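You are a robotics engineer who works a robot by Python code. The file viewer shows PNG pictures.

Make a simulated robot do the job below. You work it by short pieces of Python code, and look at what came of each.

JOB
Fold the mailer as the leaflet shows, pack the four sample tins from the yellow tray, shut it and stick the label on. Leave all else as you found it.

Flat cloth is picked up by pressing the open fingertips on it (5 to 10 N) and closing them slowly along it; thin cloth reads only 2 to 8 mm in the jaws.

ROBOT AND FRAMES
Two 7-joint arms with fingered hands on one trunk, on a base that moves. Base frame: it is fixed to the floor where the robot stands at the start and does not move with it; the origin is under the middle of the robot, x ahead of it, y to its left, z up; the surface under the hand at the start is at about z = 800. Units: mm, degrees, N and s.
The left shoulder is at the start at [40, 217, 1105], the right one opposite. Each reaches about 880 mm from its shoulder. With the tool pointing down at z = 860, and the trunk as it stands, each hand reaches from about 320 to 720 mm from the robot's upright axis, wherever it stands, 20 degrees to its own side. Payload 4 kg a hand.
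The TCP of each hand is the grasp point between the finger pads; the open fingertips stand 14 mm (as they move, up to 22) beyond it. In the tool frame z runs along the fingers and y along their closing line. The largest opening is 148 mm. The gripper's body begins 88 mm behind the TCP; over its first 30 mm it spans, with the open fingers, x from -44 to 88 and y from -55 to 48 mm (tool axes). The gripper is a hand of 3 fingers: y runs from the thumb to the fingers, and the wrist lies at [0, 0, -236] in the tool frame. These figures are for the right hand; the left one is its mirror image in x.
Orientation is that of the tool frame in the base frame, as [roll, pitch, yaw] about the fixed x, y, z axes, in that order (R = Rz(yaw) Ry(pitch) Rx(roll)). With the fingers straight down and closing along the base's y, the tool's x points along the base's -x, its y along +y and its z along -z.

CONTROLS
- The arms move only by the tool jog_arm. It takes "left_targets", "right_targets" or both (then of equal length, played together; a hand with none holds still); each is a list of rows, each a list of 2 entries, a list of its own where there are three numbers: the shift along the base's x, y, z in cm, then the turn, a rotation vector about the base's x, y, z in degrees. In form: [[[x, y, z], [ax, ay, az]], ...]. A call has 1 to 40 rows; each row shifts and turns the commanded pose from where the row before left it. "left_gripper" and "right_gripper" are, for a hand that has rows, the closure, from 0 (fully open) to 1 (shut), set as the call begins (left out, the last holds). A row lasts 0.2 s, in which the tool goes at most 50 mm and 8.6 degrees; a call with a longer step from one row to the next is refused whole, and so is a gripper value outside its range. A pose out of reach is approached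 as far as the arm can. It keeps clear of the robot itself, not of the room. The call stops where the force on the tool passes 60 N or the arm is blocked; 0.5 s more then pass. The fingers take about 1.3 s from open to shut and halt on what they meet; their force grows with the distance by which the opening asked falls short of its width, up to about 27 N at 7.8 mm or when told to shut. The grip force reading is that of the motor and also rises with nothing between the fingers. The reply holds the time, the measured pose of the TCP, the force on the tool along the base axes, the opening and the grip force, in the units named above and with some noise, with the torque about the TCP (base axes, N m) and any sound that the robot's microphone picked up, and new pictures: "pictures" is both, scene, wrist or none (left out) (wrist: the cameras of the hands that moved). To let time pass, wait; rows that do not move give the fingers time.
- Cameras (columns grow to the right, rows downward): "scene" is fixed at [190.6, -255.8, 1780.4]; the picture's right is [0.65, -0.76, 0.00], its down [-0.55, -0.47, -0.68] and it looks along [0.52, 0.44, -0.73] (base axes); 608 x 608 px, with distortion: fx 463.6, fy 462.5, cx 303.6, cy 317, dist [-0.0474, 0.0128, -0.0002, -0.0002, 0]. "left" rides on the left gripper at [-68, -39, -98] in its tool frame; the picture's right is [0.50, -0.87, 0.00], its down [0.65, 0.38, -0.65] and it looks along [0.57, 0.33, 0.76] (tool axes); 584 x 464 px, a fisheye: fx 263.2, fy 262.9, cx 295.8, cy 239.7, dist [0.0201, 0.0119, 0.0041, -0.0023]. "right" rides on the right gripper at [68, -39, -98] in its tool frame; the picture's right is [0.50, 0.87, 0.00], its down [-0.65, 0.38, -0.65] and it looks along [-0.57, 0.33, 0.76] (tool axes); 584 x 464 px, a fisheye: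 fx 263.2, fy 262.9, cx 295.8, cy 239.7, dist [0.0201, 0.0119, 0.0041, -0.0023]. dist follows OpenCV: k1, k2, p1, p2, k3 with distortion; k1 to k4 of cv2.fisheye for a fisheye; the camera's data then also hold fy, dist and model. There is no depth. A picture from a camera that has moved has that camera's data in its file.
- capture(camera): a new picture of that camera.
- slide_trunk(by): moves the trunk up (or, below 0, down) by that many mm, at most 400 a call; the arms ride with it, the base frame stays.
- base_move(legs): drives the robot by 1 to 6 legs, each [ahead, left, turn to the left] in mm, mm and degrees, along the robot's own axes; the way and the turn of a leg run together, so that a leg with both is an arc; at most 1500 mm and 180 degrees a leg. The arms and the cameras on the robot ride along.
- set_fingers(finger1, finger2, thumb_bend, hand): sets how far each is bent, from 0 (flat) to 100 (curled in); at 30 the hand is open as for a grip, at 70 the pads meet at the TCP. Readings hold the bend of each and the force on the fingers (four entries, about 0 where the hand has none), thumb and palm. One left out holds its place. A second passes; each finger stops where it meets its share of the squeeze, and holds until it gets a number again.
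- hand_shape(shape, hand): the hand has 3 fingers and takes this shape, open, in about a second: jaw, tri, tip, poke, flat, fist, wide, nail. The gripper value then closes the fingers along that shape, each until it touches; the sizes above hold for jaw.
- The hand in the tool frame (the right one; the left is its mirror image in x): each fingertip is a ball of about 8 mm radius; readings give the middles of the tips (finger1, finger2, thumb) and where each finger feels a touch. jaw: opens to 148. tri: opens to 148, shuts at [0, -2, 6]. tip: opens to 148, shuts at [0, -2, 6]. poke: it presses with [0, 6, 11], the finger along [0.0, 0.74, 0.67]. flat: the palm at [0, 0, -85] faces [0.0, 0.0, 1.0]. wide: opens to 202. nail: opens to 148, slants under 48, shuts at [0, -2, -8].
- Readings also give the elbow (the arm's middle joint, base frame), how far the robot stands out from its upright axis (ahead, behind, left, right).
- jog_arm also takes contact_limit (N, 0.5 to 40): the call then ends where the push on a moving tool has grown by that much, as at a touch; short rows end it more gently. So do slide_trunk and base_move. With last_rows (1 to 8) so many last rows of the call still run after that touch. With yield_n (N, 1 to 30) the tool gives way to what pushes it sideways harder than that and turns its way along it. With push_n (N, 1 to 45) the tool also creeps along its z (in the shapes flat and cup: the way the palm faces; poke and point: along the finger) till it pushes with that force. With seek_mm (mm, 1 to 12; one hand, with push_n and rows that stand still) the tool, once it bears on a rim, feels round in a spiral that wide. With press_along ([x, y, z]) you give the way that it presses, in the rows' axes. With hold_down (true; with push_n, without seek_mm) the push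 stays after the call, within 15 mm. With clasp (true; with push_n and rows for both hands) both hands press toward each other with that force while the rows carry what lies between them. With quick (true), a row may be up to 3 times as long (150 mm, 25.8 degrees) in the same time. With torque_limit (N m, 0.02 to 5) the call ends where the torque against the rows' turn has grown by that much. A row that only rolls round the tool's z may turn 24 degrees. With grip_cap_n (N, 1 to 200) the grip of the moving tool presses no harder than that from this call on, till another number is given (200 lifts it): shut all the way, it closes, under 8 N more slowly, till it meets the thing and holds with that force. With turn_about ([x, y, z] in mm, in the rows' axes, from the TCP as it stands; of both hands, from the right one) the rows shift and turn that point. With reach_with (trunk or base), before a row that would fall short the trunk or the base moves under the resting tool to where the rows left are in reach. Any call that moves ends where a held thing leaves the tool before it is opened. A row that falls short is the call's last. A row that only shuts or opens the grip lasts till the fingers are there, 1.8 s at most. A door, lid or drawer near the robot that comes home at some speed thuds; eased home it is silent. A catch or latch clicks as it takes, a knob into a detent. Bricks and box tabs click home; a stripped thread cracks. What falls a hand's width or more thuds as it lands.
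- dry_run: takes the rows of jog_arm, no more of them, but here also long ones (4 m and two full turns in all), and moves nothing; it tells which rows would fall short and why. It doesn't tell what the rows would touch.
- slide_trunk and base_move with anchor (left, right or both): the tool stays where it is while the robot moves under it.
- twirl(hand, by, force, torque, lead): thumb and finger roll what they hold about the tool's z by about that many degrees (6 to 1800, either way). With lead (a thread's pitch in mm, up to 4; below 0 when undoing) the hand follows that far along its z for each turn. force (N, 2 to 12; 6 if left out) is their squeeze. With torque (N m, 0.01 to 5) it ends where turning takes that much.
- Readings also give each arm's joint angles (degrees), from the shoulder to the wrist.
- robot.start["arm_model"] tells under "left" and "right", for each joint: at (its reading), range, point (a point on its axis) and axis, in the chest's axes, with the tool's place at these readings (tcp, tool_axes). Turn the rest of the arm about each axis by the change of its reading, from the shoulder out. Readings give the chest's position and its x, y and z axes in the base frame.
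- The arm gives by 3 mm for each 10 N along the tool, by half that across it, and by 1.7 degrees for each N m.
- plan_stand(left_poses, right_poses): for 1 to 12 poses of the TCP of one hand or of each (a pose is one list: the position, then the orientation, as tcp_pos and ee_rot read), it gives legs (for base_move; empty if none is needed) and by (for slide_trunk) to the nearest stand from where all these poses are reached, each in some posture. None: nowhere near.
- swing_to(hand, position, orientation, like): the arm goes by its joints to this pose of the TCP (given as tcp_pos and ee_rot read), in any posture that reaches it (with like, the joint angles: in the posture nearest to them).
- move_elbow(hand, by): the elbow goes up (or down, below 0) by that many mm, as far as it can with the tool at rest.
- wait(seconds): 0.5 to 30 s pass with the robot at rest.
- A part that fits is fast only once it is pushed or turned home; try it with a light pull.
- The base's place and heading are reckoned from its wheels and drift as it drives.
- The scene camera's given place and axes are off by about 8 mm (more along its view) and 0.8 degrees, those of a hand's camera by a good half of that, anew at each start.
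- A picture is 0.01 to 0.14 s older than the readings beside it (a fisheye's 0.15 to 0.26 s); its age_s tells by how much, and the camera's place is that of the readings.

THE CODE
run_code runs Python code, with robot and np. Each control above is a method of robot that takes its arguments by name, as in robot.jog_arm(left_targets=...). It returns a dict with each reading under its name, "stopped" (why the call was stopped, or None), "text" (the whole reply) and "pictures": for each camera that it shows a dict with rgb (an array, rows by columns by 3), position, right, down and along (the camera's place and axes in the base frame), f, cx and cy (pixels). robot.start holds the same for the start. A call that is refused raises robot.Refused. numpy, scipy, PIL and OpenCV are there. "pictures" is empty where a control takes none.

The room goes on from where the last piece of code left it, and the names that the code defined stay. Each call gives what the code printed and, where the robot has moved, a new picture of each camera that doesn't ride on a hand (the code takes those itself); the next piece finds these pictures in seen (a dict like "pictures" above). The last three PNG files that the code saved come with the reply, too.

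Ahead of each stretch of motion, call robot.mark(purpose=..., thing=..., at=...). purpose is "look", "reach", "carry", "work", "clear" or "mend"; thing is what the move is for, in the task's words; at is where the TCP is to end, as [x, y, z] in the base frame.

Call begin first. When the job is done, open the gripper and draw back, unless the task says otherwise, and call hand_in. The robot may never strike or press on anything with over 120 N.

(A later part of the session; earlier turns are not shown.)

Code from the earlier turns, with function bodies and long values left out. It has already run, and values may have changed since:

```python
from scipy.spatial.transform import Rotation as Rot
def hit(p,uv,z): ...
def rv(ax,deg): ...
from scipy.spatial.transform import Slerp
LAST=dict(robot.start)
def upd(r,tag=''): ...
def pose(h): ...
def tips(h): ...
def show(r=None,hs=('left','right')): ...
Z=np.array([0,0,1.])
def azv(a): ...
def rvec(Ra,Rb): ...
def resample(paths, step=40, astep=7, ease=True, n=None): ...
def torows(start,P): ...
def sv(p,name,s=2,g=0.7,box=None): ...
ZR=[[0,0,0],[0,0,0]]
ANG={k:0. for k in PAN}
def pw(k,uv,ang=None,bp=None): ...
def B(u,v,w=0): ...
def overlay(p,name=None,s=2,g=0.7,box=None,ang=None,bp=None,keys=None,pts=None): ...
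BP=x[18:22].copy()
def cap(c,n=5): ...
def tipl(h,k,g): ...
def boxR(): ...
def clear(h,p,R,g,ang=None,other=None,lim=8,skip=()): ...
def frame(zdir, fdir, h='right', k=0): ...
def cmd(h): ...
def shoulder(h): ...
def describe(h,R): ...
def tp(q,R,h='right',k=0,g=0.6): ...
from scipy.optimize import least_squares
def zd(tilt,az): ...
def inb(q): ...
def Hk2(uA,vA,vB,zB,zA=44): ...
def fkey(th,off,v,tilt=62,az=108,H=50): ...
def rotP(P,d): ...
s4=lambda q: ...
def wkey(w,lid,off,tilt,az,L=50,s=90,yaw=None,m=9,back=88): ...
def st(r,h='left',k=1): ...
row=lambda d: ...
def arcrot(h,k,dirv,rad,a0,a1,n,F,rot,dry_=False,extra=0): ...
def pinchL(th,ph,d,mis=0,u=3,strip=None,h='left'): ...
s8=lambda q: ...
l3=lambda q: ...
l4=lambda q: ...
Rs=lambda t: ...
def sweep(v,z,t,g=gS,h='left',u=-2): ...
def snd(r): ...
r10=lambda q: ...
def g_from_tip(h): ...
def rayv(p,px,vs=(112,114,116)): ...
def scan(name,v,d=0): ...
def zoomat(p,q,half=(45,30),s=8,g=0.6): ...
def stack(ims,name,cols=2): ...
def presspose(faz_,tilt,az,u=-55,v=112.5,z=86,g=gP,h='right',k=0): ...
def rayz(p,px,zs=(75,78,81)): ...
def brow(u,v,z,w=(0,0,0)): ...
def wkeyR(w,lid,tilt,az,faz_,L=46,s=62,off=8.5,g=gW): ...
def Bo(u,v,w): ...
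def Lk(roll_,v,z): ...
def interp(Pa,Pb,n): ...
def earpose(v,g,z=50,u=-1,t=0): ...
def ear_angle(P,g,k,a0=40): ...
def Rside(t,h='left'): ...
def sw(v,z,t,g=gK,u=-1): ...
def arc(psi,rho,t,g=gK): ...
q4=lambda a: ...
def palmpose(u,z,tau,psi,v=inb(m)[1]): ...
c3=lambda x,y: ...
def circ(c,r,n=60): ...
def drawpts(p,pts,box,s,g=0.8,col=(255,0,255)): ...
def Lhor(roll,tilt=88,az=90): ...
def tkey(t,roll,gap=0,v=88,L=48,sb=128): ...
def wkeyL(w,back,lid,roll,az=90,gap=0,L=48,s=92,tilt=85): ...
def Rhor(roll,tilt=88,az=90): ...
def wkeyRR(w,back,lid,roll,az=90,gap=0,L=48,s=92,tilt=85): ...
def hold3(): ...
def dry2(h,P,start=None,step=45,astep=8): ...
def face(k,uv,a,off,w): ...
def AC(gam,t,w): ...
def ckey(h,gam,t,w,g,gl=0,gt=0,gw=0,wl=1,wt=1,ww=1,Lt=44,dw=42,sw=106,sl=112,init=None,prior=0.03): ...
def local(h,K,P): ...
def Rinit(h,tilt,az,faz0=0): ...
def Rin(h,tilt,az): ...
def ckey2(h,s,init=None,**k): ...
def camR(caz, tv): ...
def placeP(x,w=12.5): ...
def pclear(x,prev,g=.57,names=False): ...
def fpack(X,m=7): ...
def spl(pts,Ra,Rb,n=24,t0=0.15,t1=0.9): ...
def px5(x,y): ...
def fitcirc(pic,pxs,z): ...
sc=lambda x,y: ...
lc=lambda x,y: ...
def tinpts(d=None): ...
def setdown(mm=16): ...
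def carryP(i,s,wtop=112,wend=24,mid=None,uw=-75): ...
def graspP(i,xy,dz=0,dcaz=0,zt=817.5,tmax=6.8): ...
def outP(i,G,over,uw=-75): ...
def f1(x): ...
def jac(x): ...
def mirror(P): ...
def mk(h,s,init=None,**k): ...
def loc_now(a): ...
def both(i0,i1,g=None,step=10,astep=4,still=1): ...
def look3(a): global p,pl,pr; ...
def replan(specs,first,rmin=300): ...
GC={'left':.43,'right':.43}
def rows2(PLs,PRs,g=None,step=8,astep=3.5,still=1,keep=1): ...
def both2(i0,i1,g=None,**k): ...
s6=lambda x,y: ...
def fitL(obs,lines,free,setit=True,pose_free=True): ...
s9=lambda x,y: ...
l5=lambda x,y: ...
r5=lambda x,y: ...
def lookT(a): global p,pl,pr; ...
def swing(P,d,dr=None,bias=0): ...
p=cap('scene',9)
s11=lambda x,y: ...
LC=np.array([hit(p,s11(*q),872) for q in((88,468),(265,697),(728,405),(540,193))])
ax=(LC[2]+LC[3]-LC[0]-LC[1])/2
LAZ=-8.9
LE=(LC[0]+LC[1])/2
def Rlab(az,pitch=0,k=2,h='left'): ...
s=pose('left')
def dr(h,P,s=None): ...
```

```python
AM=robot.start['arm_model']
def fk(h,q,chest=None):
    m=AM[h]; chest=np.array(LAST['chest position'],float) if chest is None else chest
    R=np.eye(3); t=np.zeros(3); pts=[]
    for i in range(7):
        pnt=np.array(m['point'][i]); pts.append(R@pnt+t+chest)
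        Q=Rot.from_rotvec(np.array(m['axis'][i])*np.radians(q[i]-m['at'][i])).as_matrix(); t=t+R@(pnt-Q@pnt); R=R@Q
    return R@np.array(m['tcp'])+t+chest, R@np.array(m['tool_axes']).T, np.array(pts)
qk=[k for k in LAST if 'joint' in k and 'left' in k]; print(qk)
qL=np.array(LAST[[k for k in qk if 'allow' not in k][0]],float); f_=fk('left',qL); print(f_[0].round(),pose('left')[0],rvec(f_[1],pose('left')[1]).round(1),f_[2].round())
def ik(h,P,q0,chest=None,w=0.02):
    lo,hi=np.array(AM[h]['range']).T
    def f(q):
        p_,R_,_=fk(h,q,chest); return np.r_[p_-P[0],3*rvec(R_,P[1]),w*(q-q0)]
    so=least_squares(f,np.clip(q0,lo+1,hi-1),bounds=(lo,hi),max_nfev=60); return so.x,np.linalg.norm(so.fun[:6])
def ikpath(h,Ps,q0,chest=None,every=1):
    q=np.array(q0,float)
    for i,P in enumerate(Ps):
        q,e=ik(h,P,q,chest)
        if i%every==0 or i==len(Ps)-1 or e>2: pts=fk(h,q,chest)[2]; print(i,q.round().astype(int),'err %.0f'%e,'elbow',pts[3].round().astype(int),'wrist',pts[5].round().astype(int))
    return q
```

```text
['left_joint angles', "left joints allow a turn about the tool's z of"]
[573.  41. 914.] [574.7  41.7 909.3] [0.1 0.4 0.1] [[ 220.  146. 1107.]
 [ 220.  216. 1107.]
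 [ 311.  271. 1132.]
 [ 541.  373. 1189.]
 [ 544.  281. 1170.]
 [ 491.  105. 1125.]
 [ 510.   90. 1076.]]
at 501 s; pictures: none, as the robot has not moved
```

```python
CH=np.array(LAST['chest position'],float)
for back in(240,):
  ch=CH-[back,0,0]
  for k in(2,0):
    Rk=Rlab(LAZ,0,k); tip=LE+azv(LAZ)*13-Z*2.7; pick=tip-6*Rk[:,2]; pre=pick-azv(LAZ)*40
    Rw=camR(305,[0,15]); W0=(np.array([600,135,985.]),Rw)
    P0=spl([s[0],s[0]+[2,12,30],W0[0]],s[1],Rw,n=4,t0=0,t1=1)
    print('--- k',k); q=ikpath('left',P0,qL,CH,4)
    W1=W0[0]-[back,0,0]
    P1=spl([W1,[420,300,960],pre+[-5,-5,40],pre],Rw,Rk,n=15,t0=0,t1=0.95)+[(pick,Rk)]
    q=ikpath('left',P1,q,ch,3)
    Rp=Rlab(BP[2],15,k); pl_=B(-45,-20,105)-6*Rp[:,2]
    P2=spl([pick,pick+[-40,5,25],[470,200,940],pl_+[-20,30,40],pl_],Rk,Rp,n=12)
    q=ikpath('left',P2,q,ch,3)
    D=np.array([back,0,0.]); sh=lambda Ps:[(a+D,b) for a,b in Ps]
    print('  pick:',dr('left',P0+sh(P1))); print('  place:',dr('left',P0+sh(P1+P2)))
```

```text
--- k 2
0 [ 107   34 -100  136 -125   81  -59] err 0 elbow [ 526  396 1196] wrist [ 510  121 1151]
3 [109  45 -95 118 -98  92 -66] err 0 elbow [ 485  452 1197] wrist [ 595  196 1213]
0 [108  48 -95 117 -98  91 -68] err 0 elbow [ 233  467 1190] wrist [ 359  219 1208]
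3 [102  65 -92 122 -99  76 -60] err 0 elbow [ 156  535 1143] wrist [ 329  318 1173]
6 [  89   85  -93  130 -105   37  -32] err 0 elbow [  43  577 1104] wrist [ 259  400 1089]
8 [ 128   92 -147  132 -164   15   38] err 3 elbow [  -1  582 1091] wrist [ 217  420 1022]
9 [ 129   97 -147  131 -164   13   42] err 21 elbow [ -26  581 1070] wrist [ 206  436 1011]
10 [ 129  101 -147  130 -164   13   45] err 37 elbow [ -47  577 1052] wrist [ 195  448 1001]
11 [ 130  105 -147  129 -164   12   47] err 50 elbow [ -65  573 1037] wrist [186 459 991]
12 [ 129  108 -147  128 -164   11   49] err 59 elbow [ -77  569 1027] wrist [179 468 981]
13 [ 128  108 -147  126 -164   10   51] err 66 elbow [ -82  568 1025] wrist [177 478 972]
14 [ 126  107 -147  124 -164    7   52] err 72 elbow [ -78  570 1033] wrist [180 487 965]
15 [ 125   95 -147  119 -164    8   61] err 86 elbow [ -19  581 1077] wrist [229 488 988]
0 [ 128  101 -147  125 -164   12   55] err 78 elbow [ -45  578 1055] wrist [204 469 992]
1 [ 129   96 -147  129 -164   16   57] err 87 elbow [ -22  581 1073] wrist [ 214  445 1013]
3 [   8  -16   28  135 -164   75  -62] err 5 elbow [ 58 129 760] wrist [228 277 925]
4 [   8  -23   26  133 -164   69  -66] err 20 elbow [ 57  86 774] wrist [240 240 918]
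5 [   6  -23   18  129 -164   60  -62] err 36 elbow [ 46  82 773] wrist [254 207 910]
6 [   5  -23   11  125 -164   51  -58] err 53 elbow [ 42  79 773] wrist [270 176 903]
7 [   6  -23    6  120 -164   43  -55] err 69 elbow [ 45  76 775] wrist [288 144 895]
8 [   7  -23    1  114 -164   36  -52] err 82 elbow [ 53  74 777] wrist [306 114 888]
9 [   9  -23   -2  108 -164   30  -49] err 92 elbow [ 65  72 781] wrist [325  84 881]
10 [  12  -23   -5  100 -164   25  -46] err 97 elbow [ 80  71 786] wrist [345  55 873]
11 [  15  -23   -7   92 -164   19  -43] err 97 elbow [ 95  70 791] wrist [363  30 859]
  pick: every row is in reach
  place: left hand would fall short: row 26, 27, 28, 29, 30, 31, 32, 33 (row 26: the arm would meet the robot's body; short by 43.0 mm and 2.0 degrees; the last pose is in reach with the trunk moved by -100.0 mm; with reach_with the robot looks for a place from which the rows are in reach)
--- k 0
0 [ 107   34 -100  136 -125   81  -59] err 0 elbow [ 526  396 1196] wrist [ 510  121 1151]
3 [109  45 -95 118 -98  92 -66] err 0 elbow [ 485  452 1197] wrist [ 595  196 1213]
0 [109  47 -96 118 -99  92 -69] err 0 elbow [ 235  465 1194] wrist [ 357  214 1210]
3 [ 110   58  -98  128 -114   86  -68] err 0 elbow [ 186  511 1178] wrist [ 312  262 1189]
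6 [ 103   73 -102  143 -149   76  -59] err 0 elbow [ 112  557 1132] wrist [ 237  308 1121]
7 [  99   79 -105  144 -161   67  -56] err 6 elbow [  80  569 1115] wrist [ 223  330 1089]
8 [   6   57    1  144 -164   81  -98] err 8 elbow [ 31 524 915] wrist [ 205  352 1051]
9 [  -1   35   17  143 -164   81 -125] err 5 elbow [  3 434 813] wrist [ 190  364 1009]
12 [ -14   28   23  129 -140   38 -141] err 0 elbow [-69 396 792] wrist [184 408 910]
15 [ -10   31   16  116 -130   25 -147] err 0 elbow [-43 409 796] wrist [226 423 869]
0 [ -11   26   19  124 -139   34 -144] err 0 elbow [-51 387 784] wrist [206 400 892]
3 [   5  -10   23  135 -164   69 -172] err 5 elbow [ 43 165 750] wrist [228 279 925]
4 [   5  -13   18  132 -164   62 -172] err 22 elbow [ 40 140 754] wrist [241 246 916]
5 [   4  -18   13  129 -164   55 -172] err 39 elbow [ 37 112 760] wrist [255 209 907]
6 [   4  -22    9  124 -164   45 -172] err 55 elbow [ 35  81 771] wrist [269 167 897]
7 [   5  -23    5  120 -164   40 -172] err 69 elbow [ 42  76 774] wrist [287 139 892]
8 [   7  -23    1  114 -164   36 -172] err 82 elbow [ 52  74 777] wrist [306 113 888]
9 [   9  -23   -2  108 -164   31 -169] err 92 elbow [ 65  72 781] wrist [325  84 881]
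10 [  12  -23   -5  100 -164   25 -166] err 97 elbow [ 80  71 786] wrist [345  55 873]
11 [  15  -23   -7   92 -164   19 -163] err 97 elbow [ 95  70 791] wrist [363  30 859]
  pick: left hand would fall short: row 12, 13, 14, 15, 16, 17, 19 (row 12: joint 4 at its end (1 is at the shoulder); short by 4.0 mm and 2.0 degrees; another posture of the arm reaches the last pose; with reach_with the robot looks for a place from which the rows are in reach)
  place: left hand would fall short: row 12, 13, 14, 15, 16, 17, 19, 20, 21, 22, 23, 24, 25, 26, 27, 28, 29, 30 (row 12: joint 4 at its end (1 is at the shoulder); short by 6.0 mm and 3.0 degrees; the last pose is in reach with the trunk moved by -100.0 mm; with reach_with the robot looks for a place from which the rows are in reach)
at 501 s; pictures: scene
```

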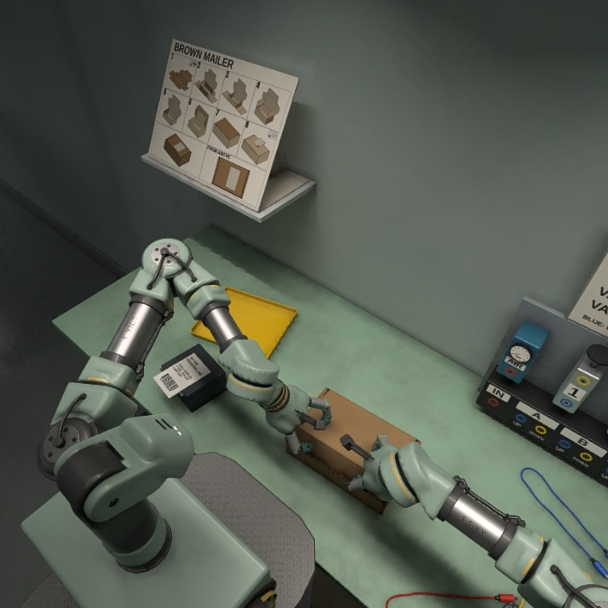

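```python
pts0=fk('left',qL)[2]; LU=np.linalg.norm(pts0[3]-pts0[1]); LF=np.linalg.norm(pts0[5]-pts0[3]); print(LU,LF,np.linalg.norm(f_[0]-pts0[5]))
def fam(h,P,chest,n=14,seed=0):
    lo,hi=np.array(AM[h]['range']).T; rng=np.random.default_rng(seed); out=[]
    shp=fk(h,np.array(AM[h]['at']),chest)[2][1]; W=P[0]-236*P[1][:,2]; d=(W-shp)/np.linalg.norm(W-shp)
    e1=-Z+d*d[2]; e1/=np.linalg.norm(e1); e2=np.cross(d,e1)*(1 if h=='left' else -1)
    for psi in range(0,136,15):
        tdir=np.cos(np.radians(psi))*e1+np.sin(np.radians(psi))*e2; q0=np.array([20+psi*.7,20,-psi*.8,100,0,0,0.])
        def f(x):
            pts=fk(h,np.r_[x,0,0,0],chest)[2]; e=pts[3]-shp; e-=d*(e@d); return np.r_[pts[5]-W,100*(e/np.linalg.norm(e)-tdir)]
        x=least_squares(f,q0[:4],max_nfev=40).x; sols=[]
        for w0 in([-120,60,-60],[30,-60,100],[120,60,60],[-30,-60,-100]):
            so=least_squares(lambda w:rvec(fk(h,np.r_[x,w],chest)[1],P[1]),w0,max_nfev=30); w=(so.x+180)%360-180
            if so.cost<1 and not any(abs(w-v).max()<5 for v in sols): sols.append(w)
            if len(sols)==2: break
        print('  psi',psi,x.round().astype(int),[w.round().astype(int).tolist() for w in sorted(sols,key=lambda w:w[1])],'elbow',fk(h,np.r_[x,0,0,0],chest)[2][3].round().astype(int))
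ch=CH-[220,0,0]; Rk=Rlab(LAZ,0,2); pick=LE+azv(LAZ)*7-Z*2.7; Rp=Rlab(BP[2],15,2); pl_=B(-45,-20,105)-6*Rp[:,2]
print('pick'); fam('left',(pick,Rk),ch); print('place'); fam('left',(pl_,Rp),ch)
```

```text
366.43280956971364 279.35060299546825 235.7093558199908
pick
  psi 0 [  3   3  42 119] [[85, -68, 148], [-132, 68, -69]] elbow [ 41 254 745]
  psi 15 [ -4  12  33 119] [[81, -53, 150], [-127, 53, -58]] elbow [  1 306 752]
  psi 30 [-10  21  25 119] [[75, -37, 155], [-124, 37, -44]] elbow [-28 361 772]
  psi 45 [-14  32  17 119] [[62, -23, 167], [-130, 23, -24]] elbow [-45 416 803]
  psi 60 [-17  43   8 119] [[21, -12, -152], [-165, 12, 22]] elbow [-49 467 844]
  psi 75 [-18  54  -1 119] [[-39, -16, -83], [133, 17, 89]] elbow [-38 511 892]
  psi 90 [-15  65 -13 119] [[-54, -30, -54], [111, 30, 111]] elbow [-14 544 944]
  psi 105 [ -2  75 -36 119] [[-55, -45, -39], [102, 45, 118]] elbow [ 21 564 995]
  psi 120 [ 227  100 -274  119] [[-51, -60, -26], [97, 60, 121]] elbow [  65  571 1043]
  psi 135 [-89 106  33 119] [[-44, -76, -15], [93, 76, 123]] elbow [ 116  563 1084]
place
  psi 0 [ 26 -20 -35  97] [[-23, -81, -122], [111, 81, 12]] elbow [172  73 817]
  psi 15 [ 33 -13 -44  97] [[-14, -91, -108], [112, 92, 18]] elbow [209 115 824]
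  psi 30 [ 40  -7 -55  97] [[-3, -102, -94], [114, 102, 23]] elbow [246 150 844]
  psi 45 [ 49  -2 -65  97] [[10, -110, -79], [118, 110, 30]] elbow [282 178 877]
  psi 60 [ 58   1 -77  97] [[22, -117, -64], [124, 117, 38]] elbow [314 196 919]
  psi 75 [ 67   3 -89  97] [[34, -121, -49], [131, 121, 48]] elbow [339 203 968]
  psi 90 [  77    2 -101   97] [[45, -122, -36], [141, 122, 60]] elbow [ 356  199 1021]
  psi 105 [  86   -1 -112   97] [[53, -119, -25], [152, 119, 74]] elbow [ 363  183 1074]
  psi 120 [  95   -5 -123   97] [[60, -114, -16], [165, 114, 89]] elbow [ 361  157 1124]
  psi 135 [ 103  -11 -133   97] [[64, -106, -9], [177, 106, 104]] elbow [ 349  123 1166]
at 501 s; pictures: none, as the robot has not moved
```

```python
ANG.update(lid=73.7,tuck=95,wingL=89,wingR=89)
H0=pw('lid',(151,0)); sr=cmd('right'); sl=cmd('left'); gP=.5
f0=np.array(tips('right')[0]); print('finger1 now',inb(f0).round(1),'model',inb(sr[0]+sr[1]@tipl('right',0,.635)).round(1))
fdir=sr[1]@azv(30); print('finger1 az',np.degrees(np.arctan2(fdir[1],fdir[0]))-BP[2],describe('right',sr[1]))
Rend=frame(zd(9,20+BP[2]),azv(BP[2]+28),'right',0)
def lidpad(gam,s=108,v=-62,off=8.5): return pw('lid',(151+s,v,-off),AC(gam,90,89))
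sl_=Slerp([0,1],Rot.from_matrix([sr[1],Rend]))
GAM=[17.5,16,14,12,10,8]; TT_=[0.05,0.2,0.42,0.66,0.88,1]
PRc=[tp(lidpad(g_,106+3*t),sl_(t).as_matrix(),'right',0,gP) for g_,t in zip(GAM,TT_)]
RwL=camR(305,[0,15]); WL=(np.array([600,150,990.]),RwL)
PLc=spl([sl[0],sl[0]+[2,12,30],WL[0]],sl[1],RwL,n=6,t0=0,t1=1)
for g_,P,Q in zip(GAM,PRc,PLc):
    a=AC(g_,92,89); print(g_,describe('right',P[1]),[inb(P[0]+P[1]@tipl('right',k,gP)).round().astype(int).tolist() for k in range(3)],clear('right',*P,gP,a,('left',)+Q+(gP,),6),'| L',clear('left',*Q,gP,a,None,6))
Pend=tp(lidpad(0,109),Rend,'right',0,gP); print(clear('right',*Pend,gP,AC(0,86,89),None,10),[inb(Pend[0]+Pend[1]@tipl('right',k,gP)).round().astype(int).tolist() for k in range(3)])
print('open in place L',clear('left',*sl,gP,ANG,None,6)); d=sr[1]@(tipl('right',0,.635)-tipl('right',0,gP)); print('R',clear('right',sr[0]+d,sr[1],gP,ANG,None,6),(boxR().T@d).round())
```

```text
finger1 now [-18.6 -62.5 116.3] model [-15.5 -61.  115.8]
finger1 az 30.637219053713963 tilt 26 az 228
17.5 tilt 24 az 228 [[-20, -62, 115], [-53, -126, 85], [-95, -61, 92]] ['lid/f0T -2', 'earFR/f1T 4', 'outR/f1T 1', 'stripR/f1T 1'] | L ['tuck/f2T 3']
16 tilt 19 az 230 [[-22, -62, 113], [-57, -127, 89], [-98, -61, 95]] ['lid/f0T -2', 'outR/f1T 5', 'stripR/f1T 4'] | L []
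14 tilt 12 az 234 [[-24, -62, 110], [-61, -129, 94], [-101, -62, 100]] ['lid/f0T -1'] | L []
12 tilt 4 az 261 [[-25, -62, 106], [-65, -129, 101], [-103, -61, 105]] ['lid/f0T -2'] | L []
10 tilt 5 az 12 [[-27, -62, 103], [-68, -128, 107], [-105, -60, 110]] ['lid/f0T -2'] | L []
8 tilt 9 az 24 [[-28, -62, 99], [-69, -128, 109], [-105, -59, 110]] ['lid/f0T -1'] | L []
['lid/f0T -1', 'outR/f1T 9', 'stripR/f1T 9'] [[-31, -62, 84], [-71, -128, 94], [-108, -59, 95]]
open in place L ['lid/f0T 4', 'tuck/f2T 3', 'earFL/f1T 4', 'outL/f1T 2', 'stripL/f1T 1', 'inL/f1T 5', 'wingL/f1T 1']
R ['lid/f0T -1', 'earFR/f1T 2', 'outR/f1T -1', 'stripR/f1T -1', 'inR/f1T 5', 'wingR/f1T 5'] [-8. -5. -4.]
at 501 s; pictures: scene
```

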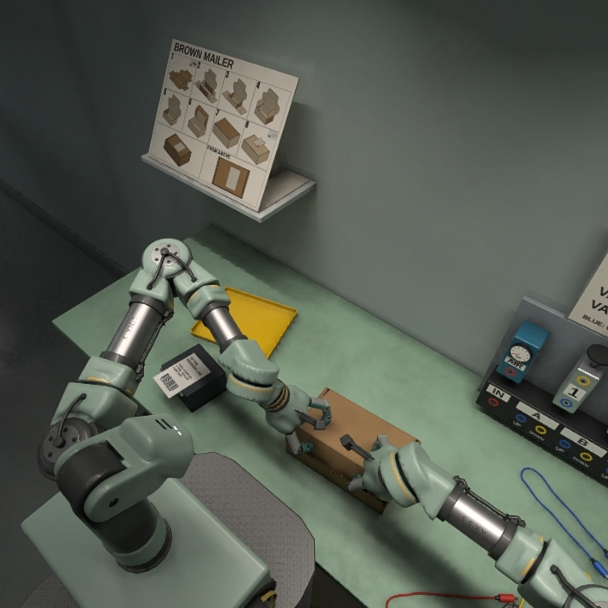

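```python
gP=.56
Rend=frame(zd(10,22+BP[2]),azv(BP[2]+28),'right',0); sl_=Slerp([0,1],Rot.from_matrix([sr[1],Rend]))
GAM=[18.3,17.3,15.5,13,10.5,8]; TT_=[0.14,0.32,0.52,0.72,0.9,1]
PRc=[tp(lidpad(g_,104.5+4.5*t),sl_(t).as_matrix(),'right',0,gP) for g_,t in zip(GAM,TT_)]
PLc=spl([sl[0],sl[0]+[0,12,32],WL[0]],sl[1],RwL,n=6,t0=0,t1=1)
for g_,P,Q in zip(GAM,PRc,PLc):
    a=AC(g_,92,89); print(g_,describe('right',P[1]),clear('right',*P,gP,a,('left',)+Q+(gP,),6),'| L',clear('left',*Q,gP,a,None,6))
Q=resample({'left':[sl]+PLc,'right':[sr]+PRc},14,3.5,True)
a={'left_targets':torows(sl,Q['left'])+[ZR],'right_targets':torows(sr,Q['right'])+[ZR]}
t=robot.dry_run(**a)['text'].split('\n')[0]; print(t,len(a['left_targets'])); assert 'every row' in t
robot.mark(purpose='work',thing='lid of the mailer (press it shut)',at=[float(x) for x in tp(lidpad(0,109),Rend,'right',0,gP)[0]])
r=upd(robot.jog_arm(**a,left_gripper=gP,right_gripper=gP),'close'); GC.update(left=gP,right=gP); show(r); snd(r)
a2=AC(8,90,89); p=cap('scene'); overlay(p,'s0.png',6,0.7,(270,365,450,545),keys=['lid','tuck','front','base'],ang=a2); pr=cap('right'); sv(pr,'s1.png',2,0.7)
```

```text
18.3 tilt 21 az 229 ['lid/f0T -2', 'tuck/f2T 6', 'wingR/f1T 1'] | L ['tuck/f2T 0']
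17.3 tilt 15 az 232 ['lid/f0T -2', 'wingR/f1T 2'] | L ['lid/f2T 5', 'tuck/f2T 5']
15.5 tilt 8 az 240 ['lid/f0T -1', 'wingR/f1T 3'] | L []
13 tilt 2 az 306 ['lid/f0T -1', 'wingR/f1T 3'] | L []
10.5 tilt 7 az 19 ['lid/f0T -1', 'wingR/f1T 5'] | L []
8 tilt 10 az 26 ['lid/f0T -1'] | L []
every row is in reach 16
stopped: None | clock 504.6
left p [599.6, 151.2, 989.5] rot [-166.3, 6.3, 159.9] F [0.1, -0.7, -1.1] T [0.0, -0.01, -0.02] w 64.7 gf 0.1 ff [0.0, 0.1, 0.0, 0.0, 0.1, 0.1]
   tips [[639.2, 155.7, 982.5], [573.3, 179.7, 975.4], [585.0, 112.8, 992.9]] q [111.6, 47.1, -96.4, 118.5, -95.9, 91.7, -67.7] bend [52.0, 53.0, 53.0]
right p [570.2, -118.7, 915.0] rot [-174.1, 8.2, 62.8] F [0.5, 0.6, 3.1] T [0.07, -0.07, -0.01] w 63.3 gf 0.1 ff [2.9, 0.0, 0.0, 0.1, 0.0, 0.0]
   tips [[599.5, -100.4, 903.6], [570.4, -160.1, 911.5], [534.3, -100.4, 913.2]] q [103.3, 29.9, -99.2, 115.5, -106.6, 107.1, -102.9] bend [55.0, 52.0, 53.0]
   > right_touch: [[32.9, 13.3, 14.0], -, -]
   > left joints allow a turn about the tool's z of: [100.0, -240.0]
   > right joints allow a turn about the tool's z of: [310.0, -70.0]
   > stops so far: 1
at 505 s; pictures: scene, s0.png, s1.png
```

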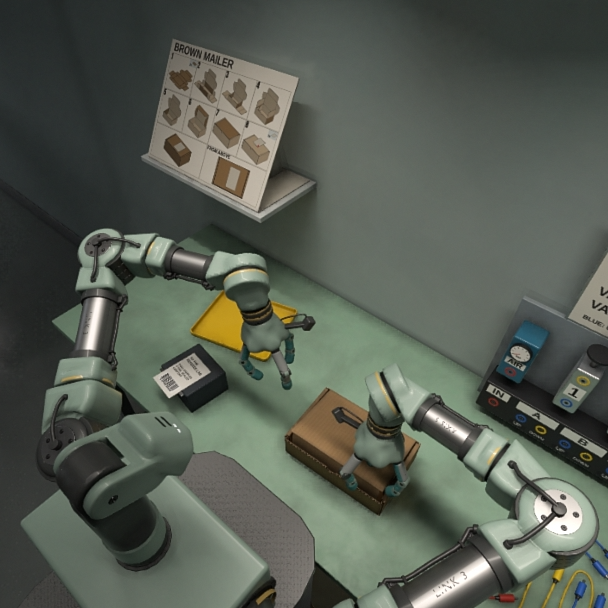

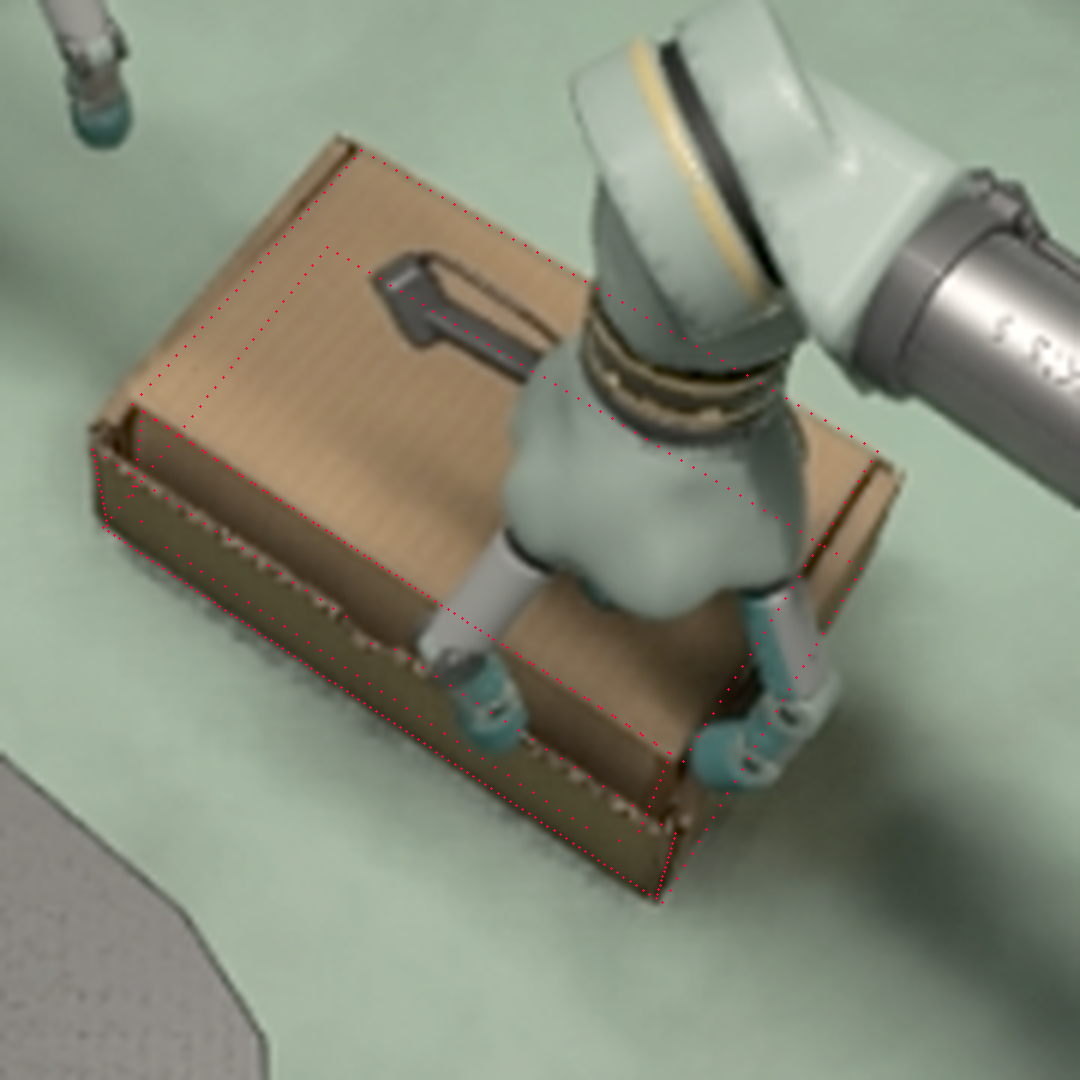

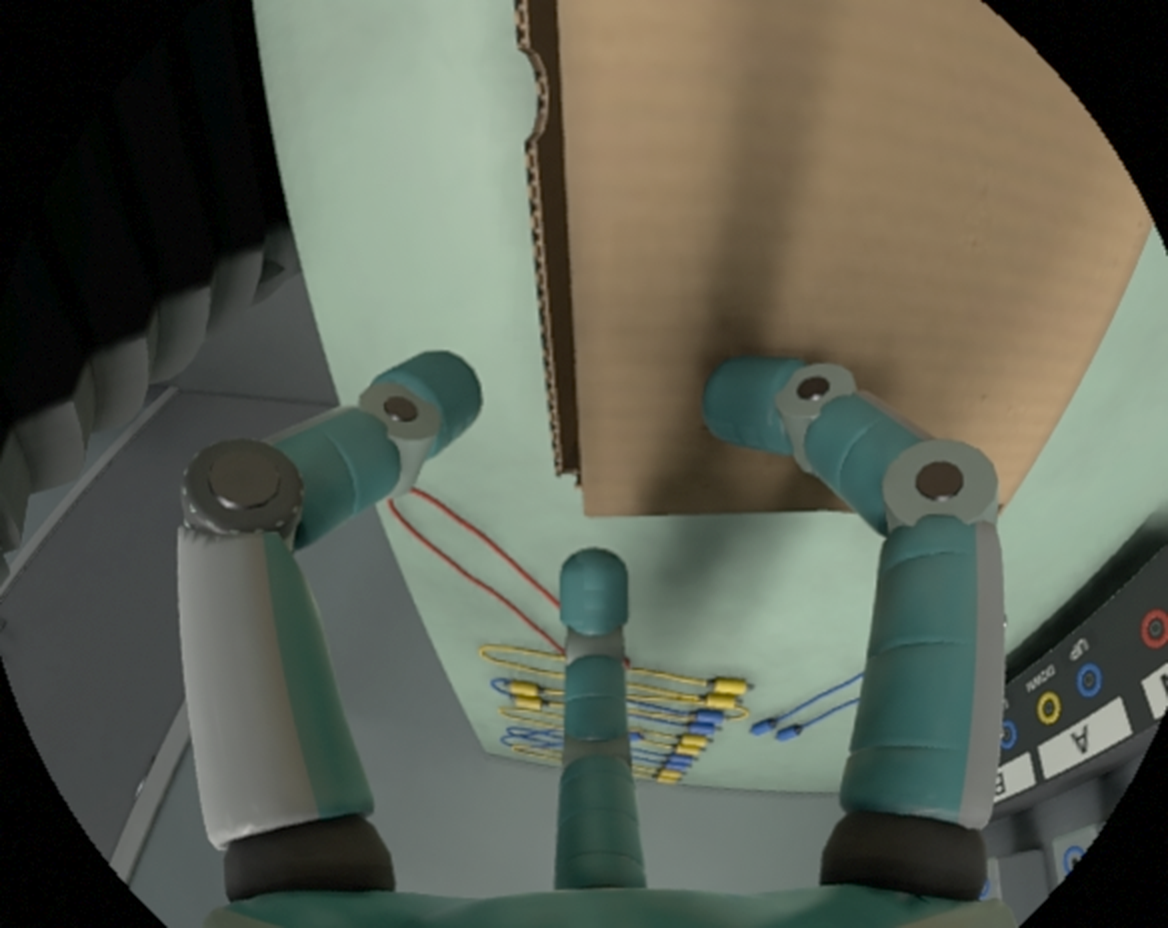

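```python
ub=boxR()[:,0]
rows=[[(np.r_[ub[:2]*du,-3.0]/10).tolist(),[0,0,0]] for du in(-.5,-.4,-.3,-.2,-.1,0,0)]+[ZR]*2
r=upd(robot.jog_arm(right_targets=rows,contact_limit=9),'close'); show(r,('right',)); snd(r)
print([inb(np.array(t)).round(1).tolist() for t in tips('right')])
a2=AC(0,86,89); p=cap('scene'); overlay(p,'s0.png',6,0.7,(270,365,450,545),keys=['lid','front','base'],ang=a2); sv(p,'s1.png',6,0.7,(270,365,450,545)); pl=cap('left'); sv(pl,'s2.png',2,0.7)
```

```text
stopped: None | clock 506.8
right p [568.4, -119.2, 895.7] rot [-174.2, 8.1, 62.9] F [0.0, 0.3, 5.2] T [0.08, -0.12, -0.01] w 63.8 gf 0.1 ff [4.7, 0.1, 0.1, 0.0, 0.0, 0.1]
   tips [[598.7, -100.3, 884.3], [568.7, -160.6, 892.2], [532.5, -101.0, 893.9]] q [101.1, 29.9, -100.2, 116.2, -108.5, 105.3, -101.5] bend [54.0, 52.0, 53.0]
   > left_mean force: [0.09, -0.14, 0.19]
   > right_mean force: [-0.5, 0.03, 3.13]
   > right_touch: [[30.1, 23.1, 13.4], -, -]
   > right joints allow a turn about the tool's z of: [310.0, -70.0]
   > stops so far: 1
[[-33.9, -62.8, 82.3], [-68.2, -120.6, 90.2], [-100.0, -58.5, 91.9]]
at 507 s; pictures: scene, s0.png, s1.png, s2.png
```

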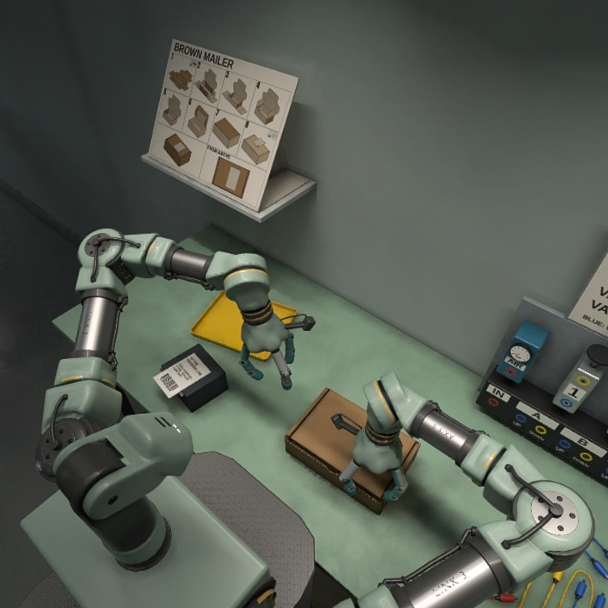

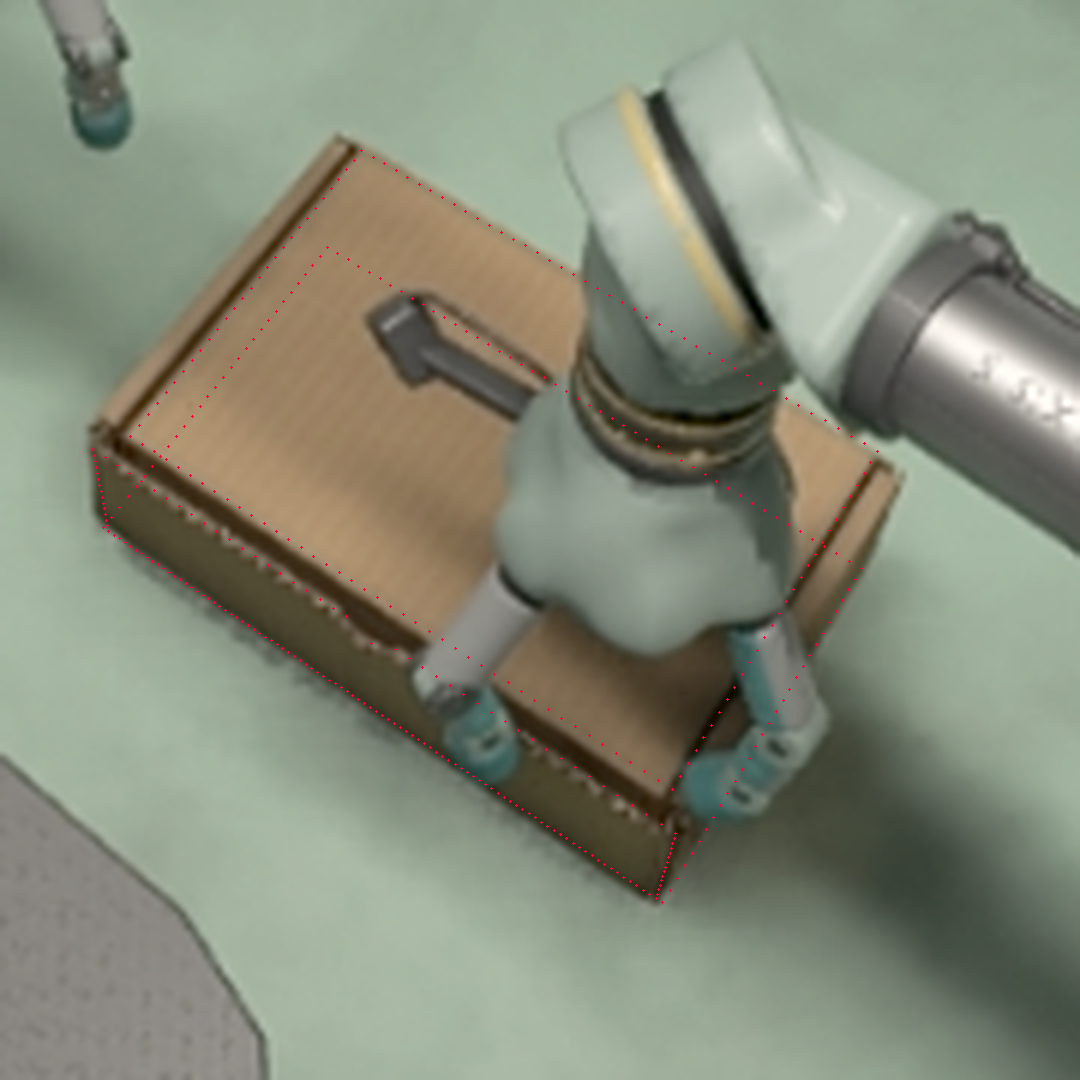

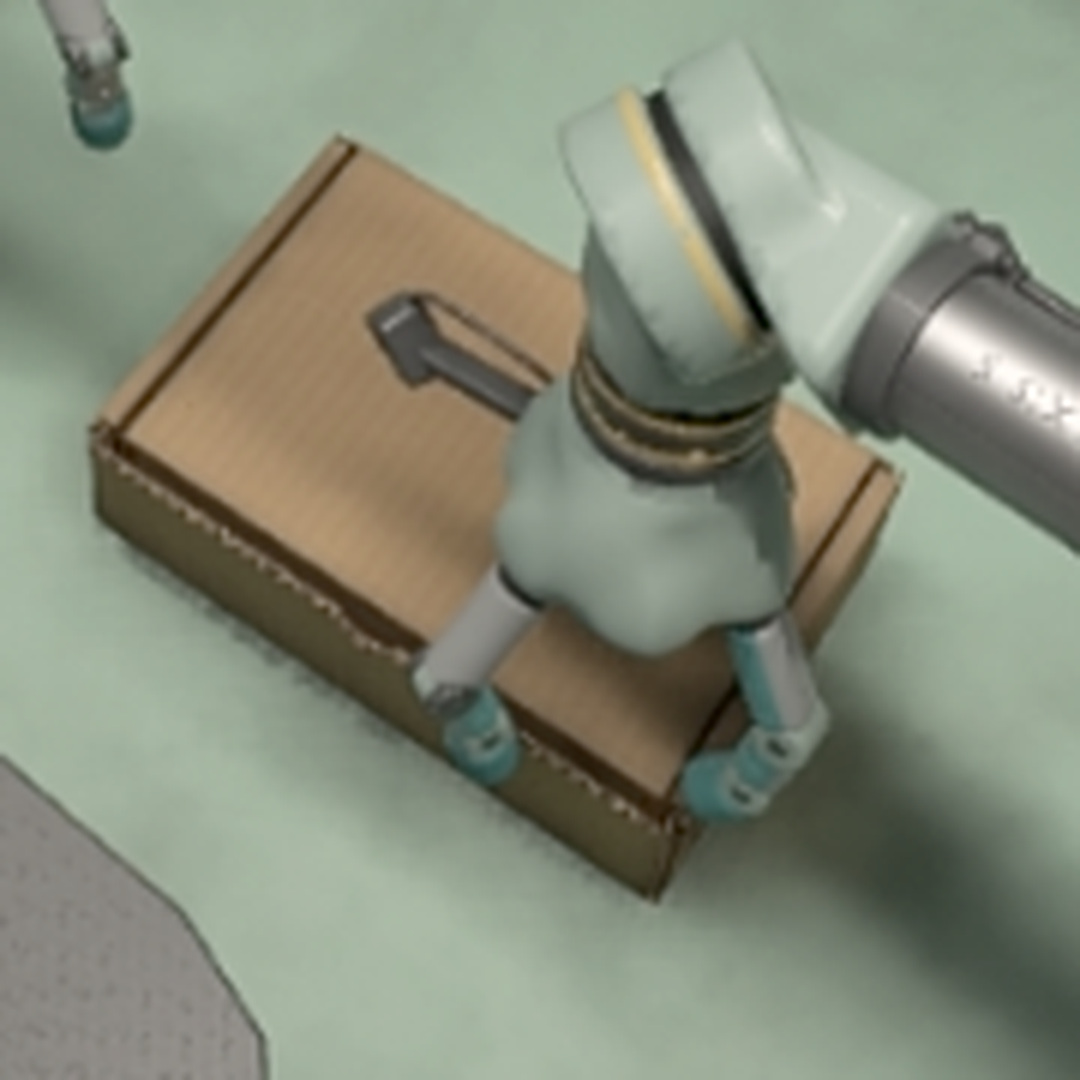

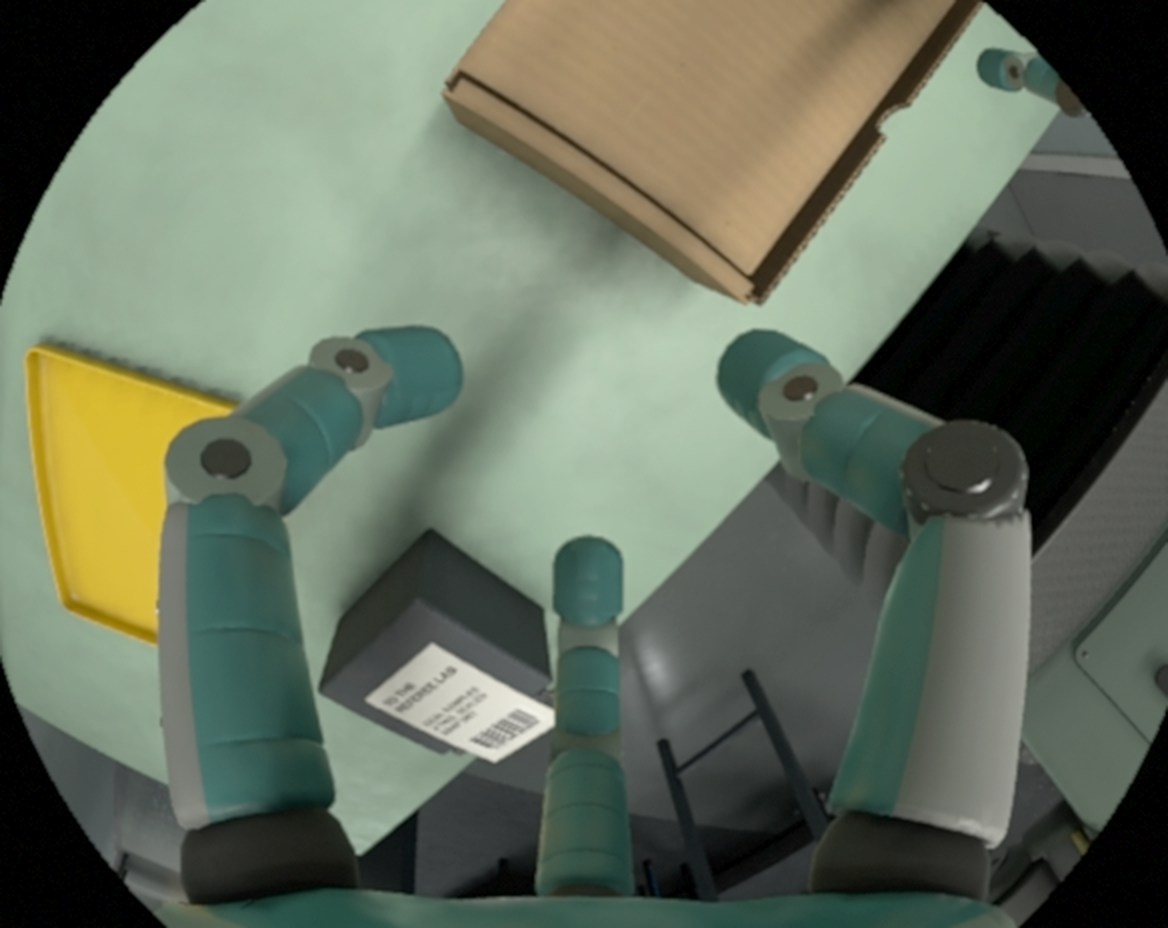

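```python
r=upd(robot.jog_arm(right_targets=[[[0,0,-.15],[0,0,0]]]*2+[ZR]*2,contact_limit=6),'close'); show(r,('right',)); snd(r)
r=upd(robot.wait(seconds=4),'wait'); show(r,('right',))
print([inb(np.array(t)).round(1).tolist() for t in tips('right')])
robot.mark(purpose='clear',thing='lid of the mailer',at=[float(x) for x in pose('right')[0]+Z*14])
r=upd(robot.jog_arm(right_targets=[[[0,0,.25],[0,0,0]]]*2+[[[0,0,.45],[0,0,0]]]*2+[ZR]*3),'lift'); show(r,('right',)); snd(r)
print([inb(np.array(t)).round(1).tolist() for t in tips('right')])
a2=AC(0,86,89); p=cap('scene'); sv(p,'s1.png',6,0.7,(270,365,450,545)); pl=cap('left'); sv(pl,'s2.png',4,0.7,(210,0,500,170))
```

```text
stopped: None | clock 507.8
right p [571.8, -117.9, 893.4] rot [-174.6, 7.6, 62.9] F [0.3, 1.3, 8.9] T [0.13, -0.29, 0.0] w 63.4 gf 0.0 ff [9.3, 0.0, 0.1, 0.0, 0.0, 0.0]
   tips [[601.2, -98.6, 882.6], [572.2, -159.2, 889.7], [535.9, -99.7, 891.3]] q [101.0, 30.1, -100.2, 116.4, -108.9, 104.9, -101.2] bend [55.0, 52.0, 53.0]
   > left_mean force: [0.37, 0.31, 0.27]
   > right_mean force: [0.45, 1.24, 9.72]
   > right_touch: [[28.8, 22.0, 14.0], -, -]
   > right joints allow a turn about the tool's z of: [310.0, -70.0]
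   > stops so far: 1
stopped: None | clock 511.8
right p [569.4, -118.7, 893.7] rot [-174.6, 7.5, 62.8] F [-1.8, 0.1, 10.8] T [0.17, -0.33, 0.02] w 63.8 gf 0.0 ff [11.1, 0.0, 0.1, 0.0, 0.1, 0.0]
   tips [[599.6, -99.8, 883.4], [569.7, -160.0, 889.9], [533.5, -100.4, 891.6]] q [101.0, 30.1, -100.2, 116.5, -108.9, 104.9, -101.2] bend [54.0, 52.0, 53.0]
   > left_mean force: [-0.06, -0.03, -0.01]
   > right_mean force: [-0.08, 0.59, 10.54]
   > right_touch: [[30.1, 21.9, 13.9], -, -]
   > stops so far: 1
[[-32.9, -62.3, 81.4], [-67.2, -120.1, 87.9], [-98.9, -58.0, 89.6]]
stopped: None | clock 514.0
right p [571.4, -118.6, 903.3] rot [-174.2, 8.2, 62.8] F [1.0, 0.4, 0.5] T [-0.01, 0.02, 0.0] w 65.0 gf 0.0 ff [0.0, 0.0, 0.0, 0.0, 0.1, 0.0]
   tips [[603.9, -98.2, 890.2], [573.0, -159.2, 900.5], [535.7, -100.4, 900.8]] q [102.2, 30.0, -99.9, 115.8, -107.5, 106.1, -102.4] bend [52.0, 52.0, 52.0]
   > left_mean force: [0.01, 0.25, 0.06]
   > right_mean force: [0.1, -0.08, 0.01]
   > right joints allow a turn about the tool's z of: [310.0, -70.0]
   > stops so far: 1
[[-28.5, -61.0, 88.2], [-63.8, -119.6, 98.5], [-96.7, -58.2, 98.8]]
at 514 s; pictures: scene, s1.png, s2.png
```

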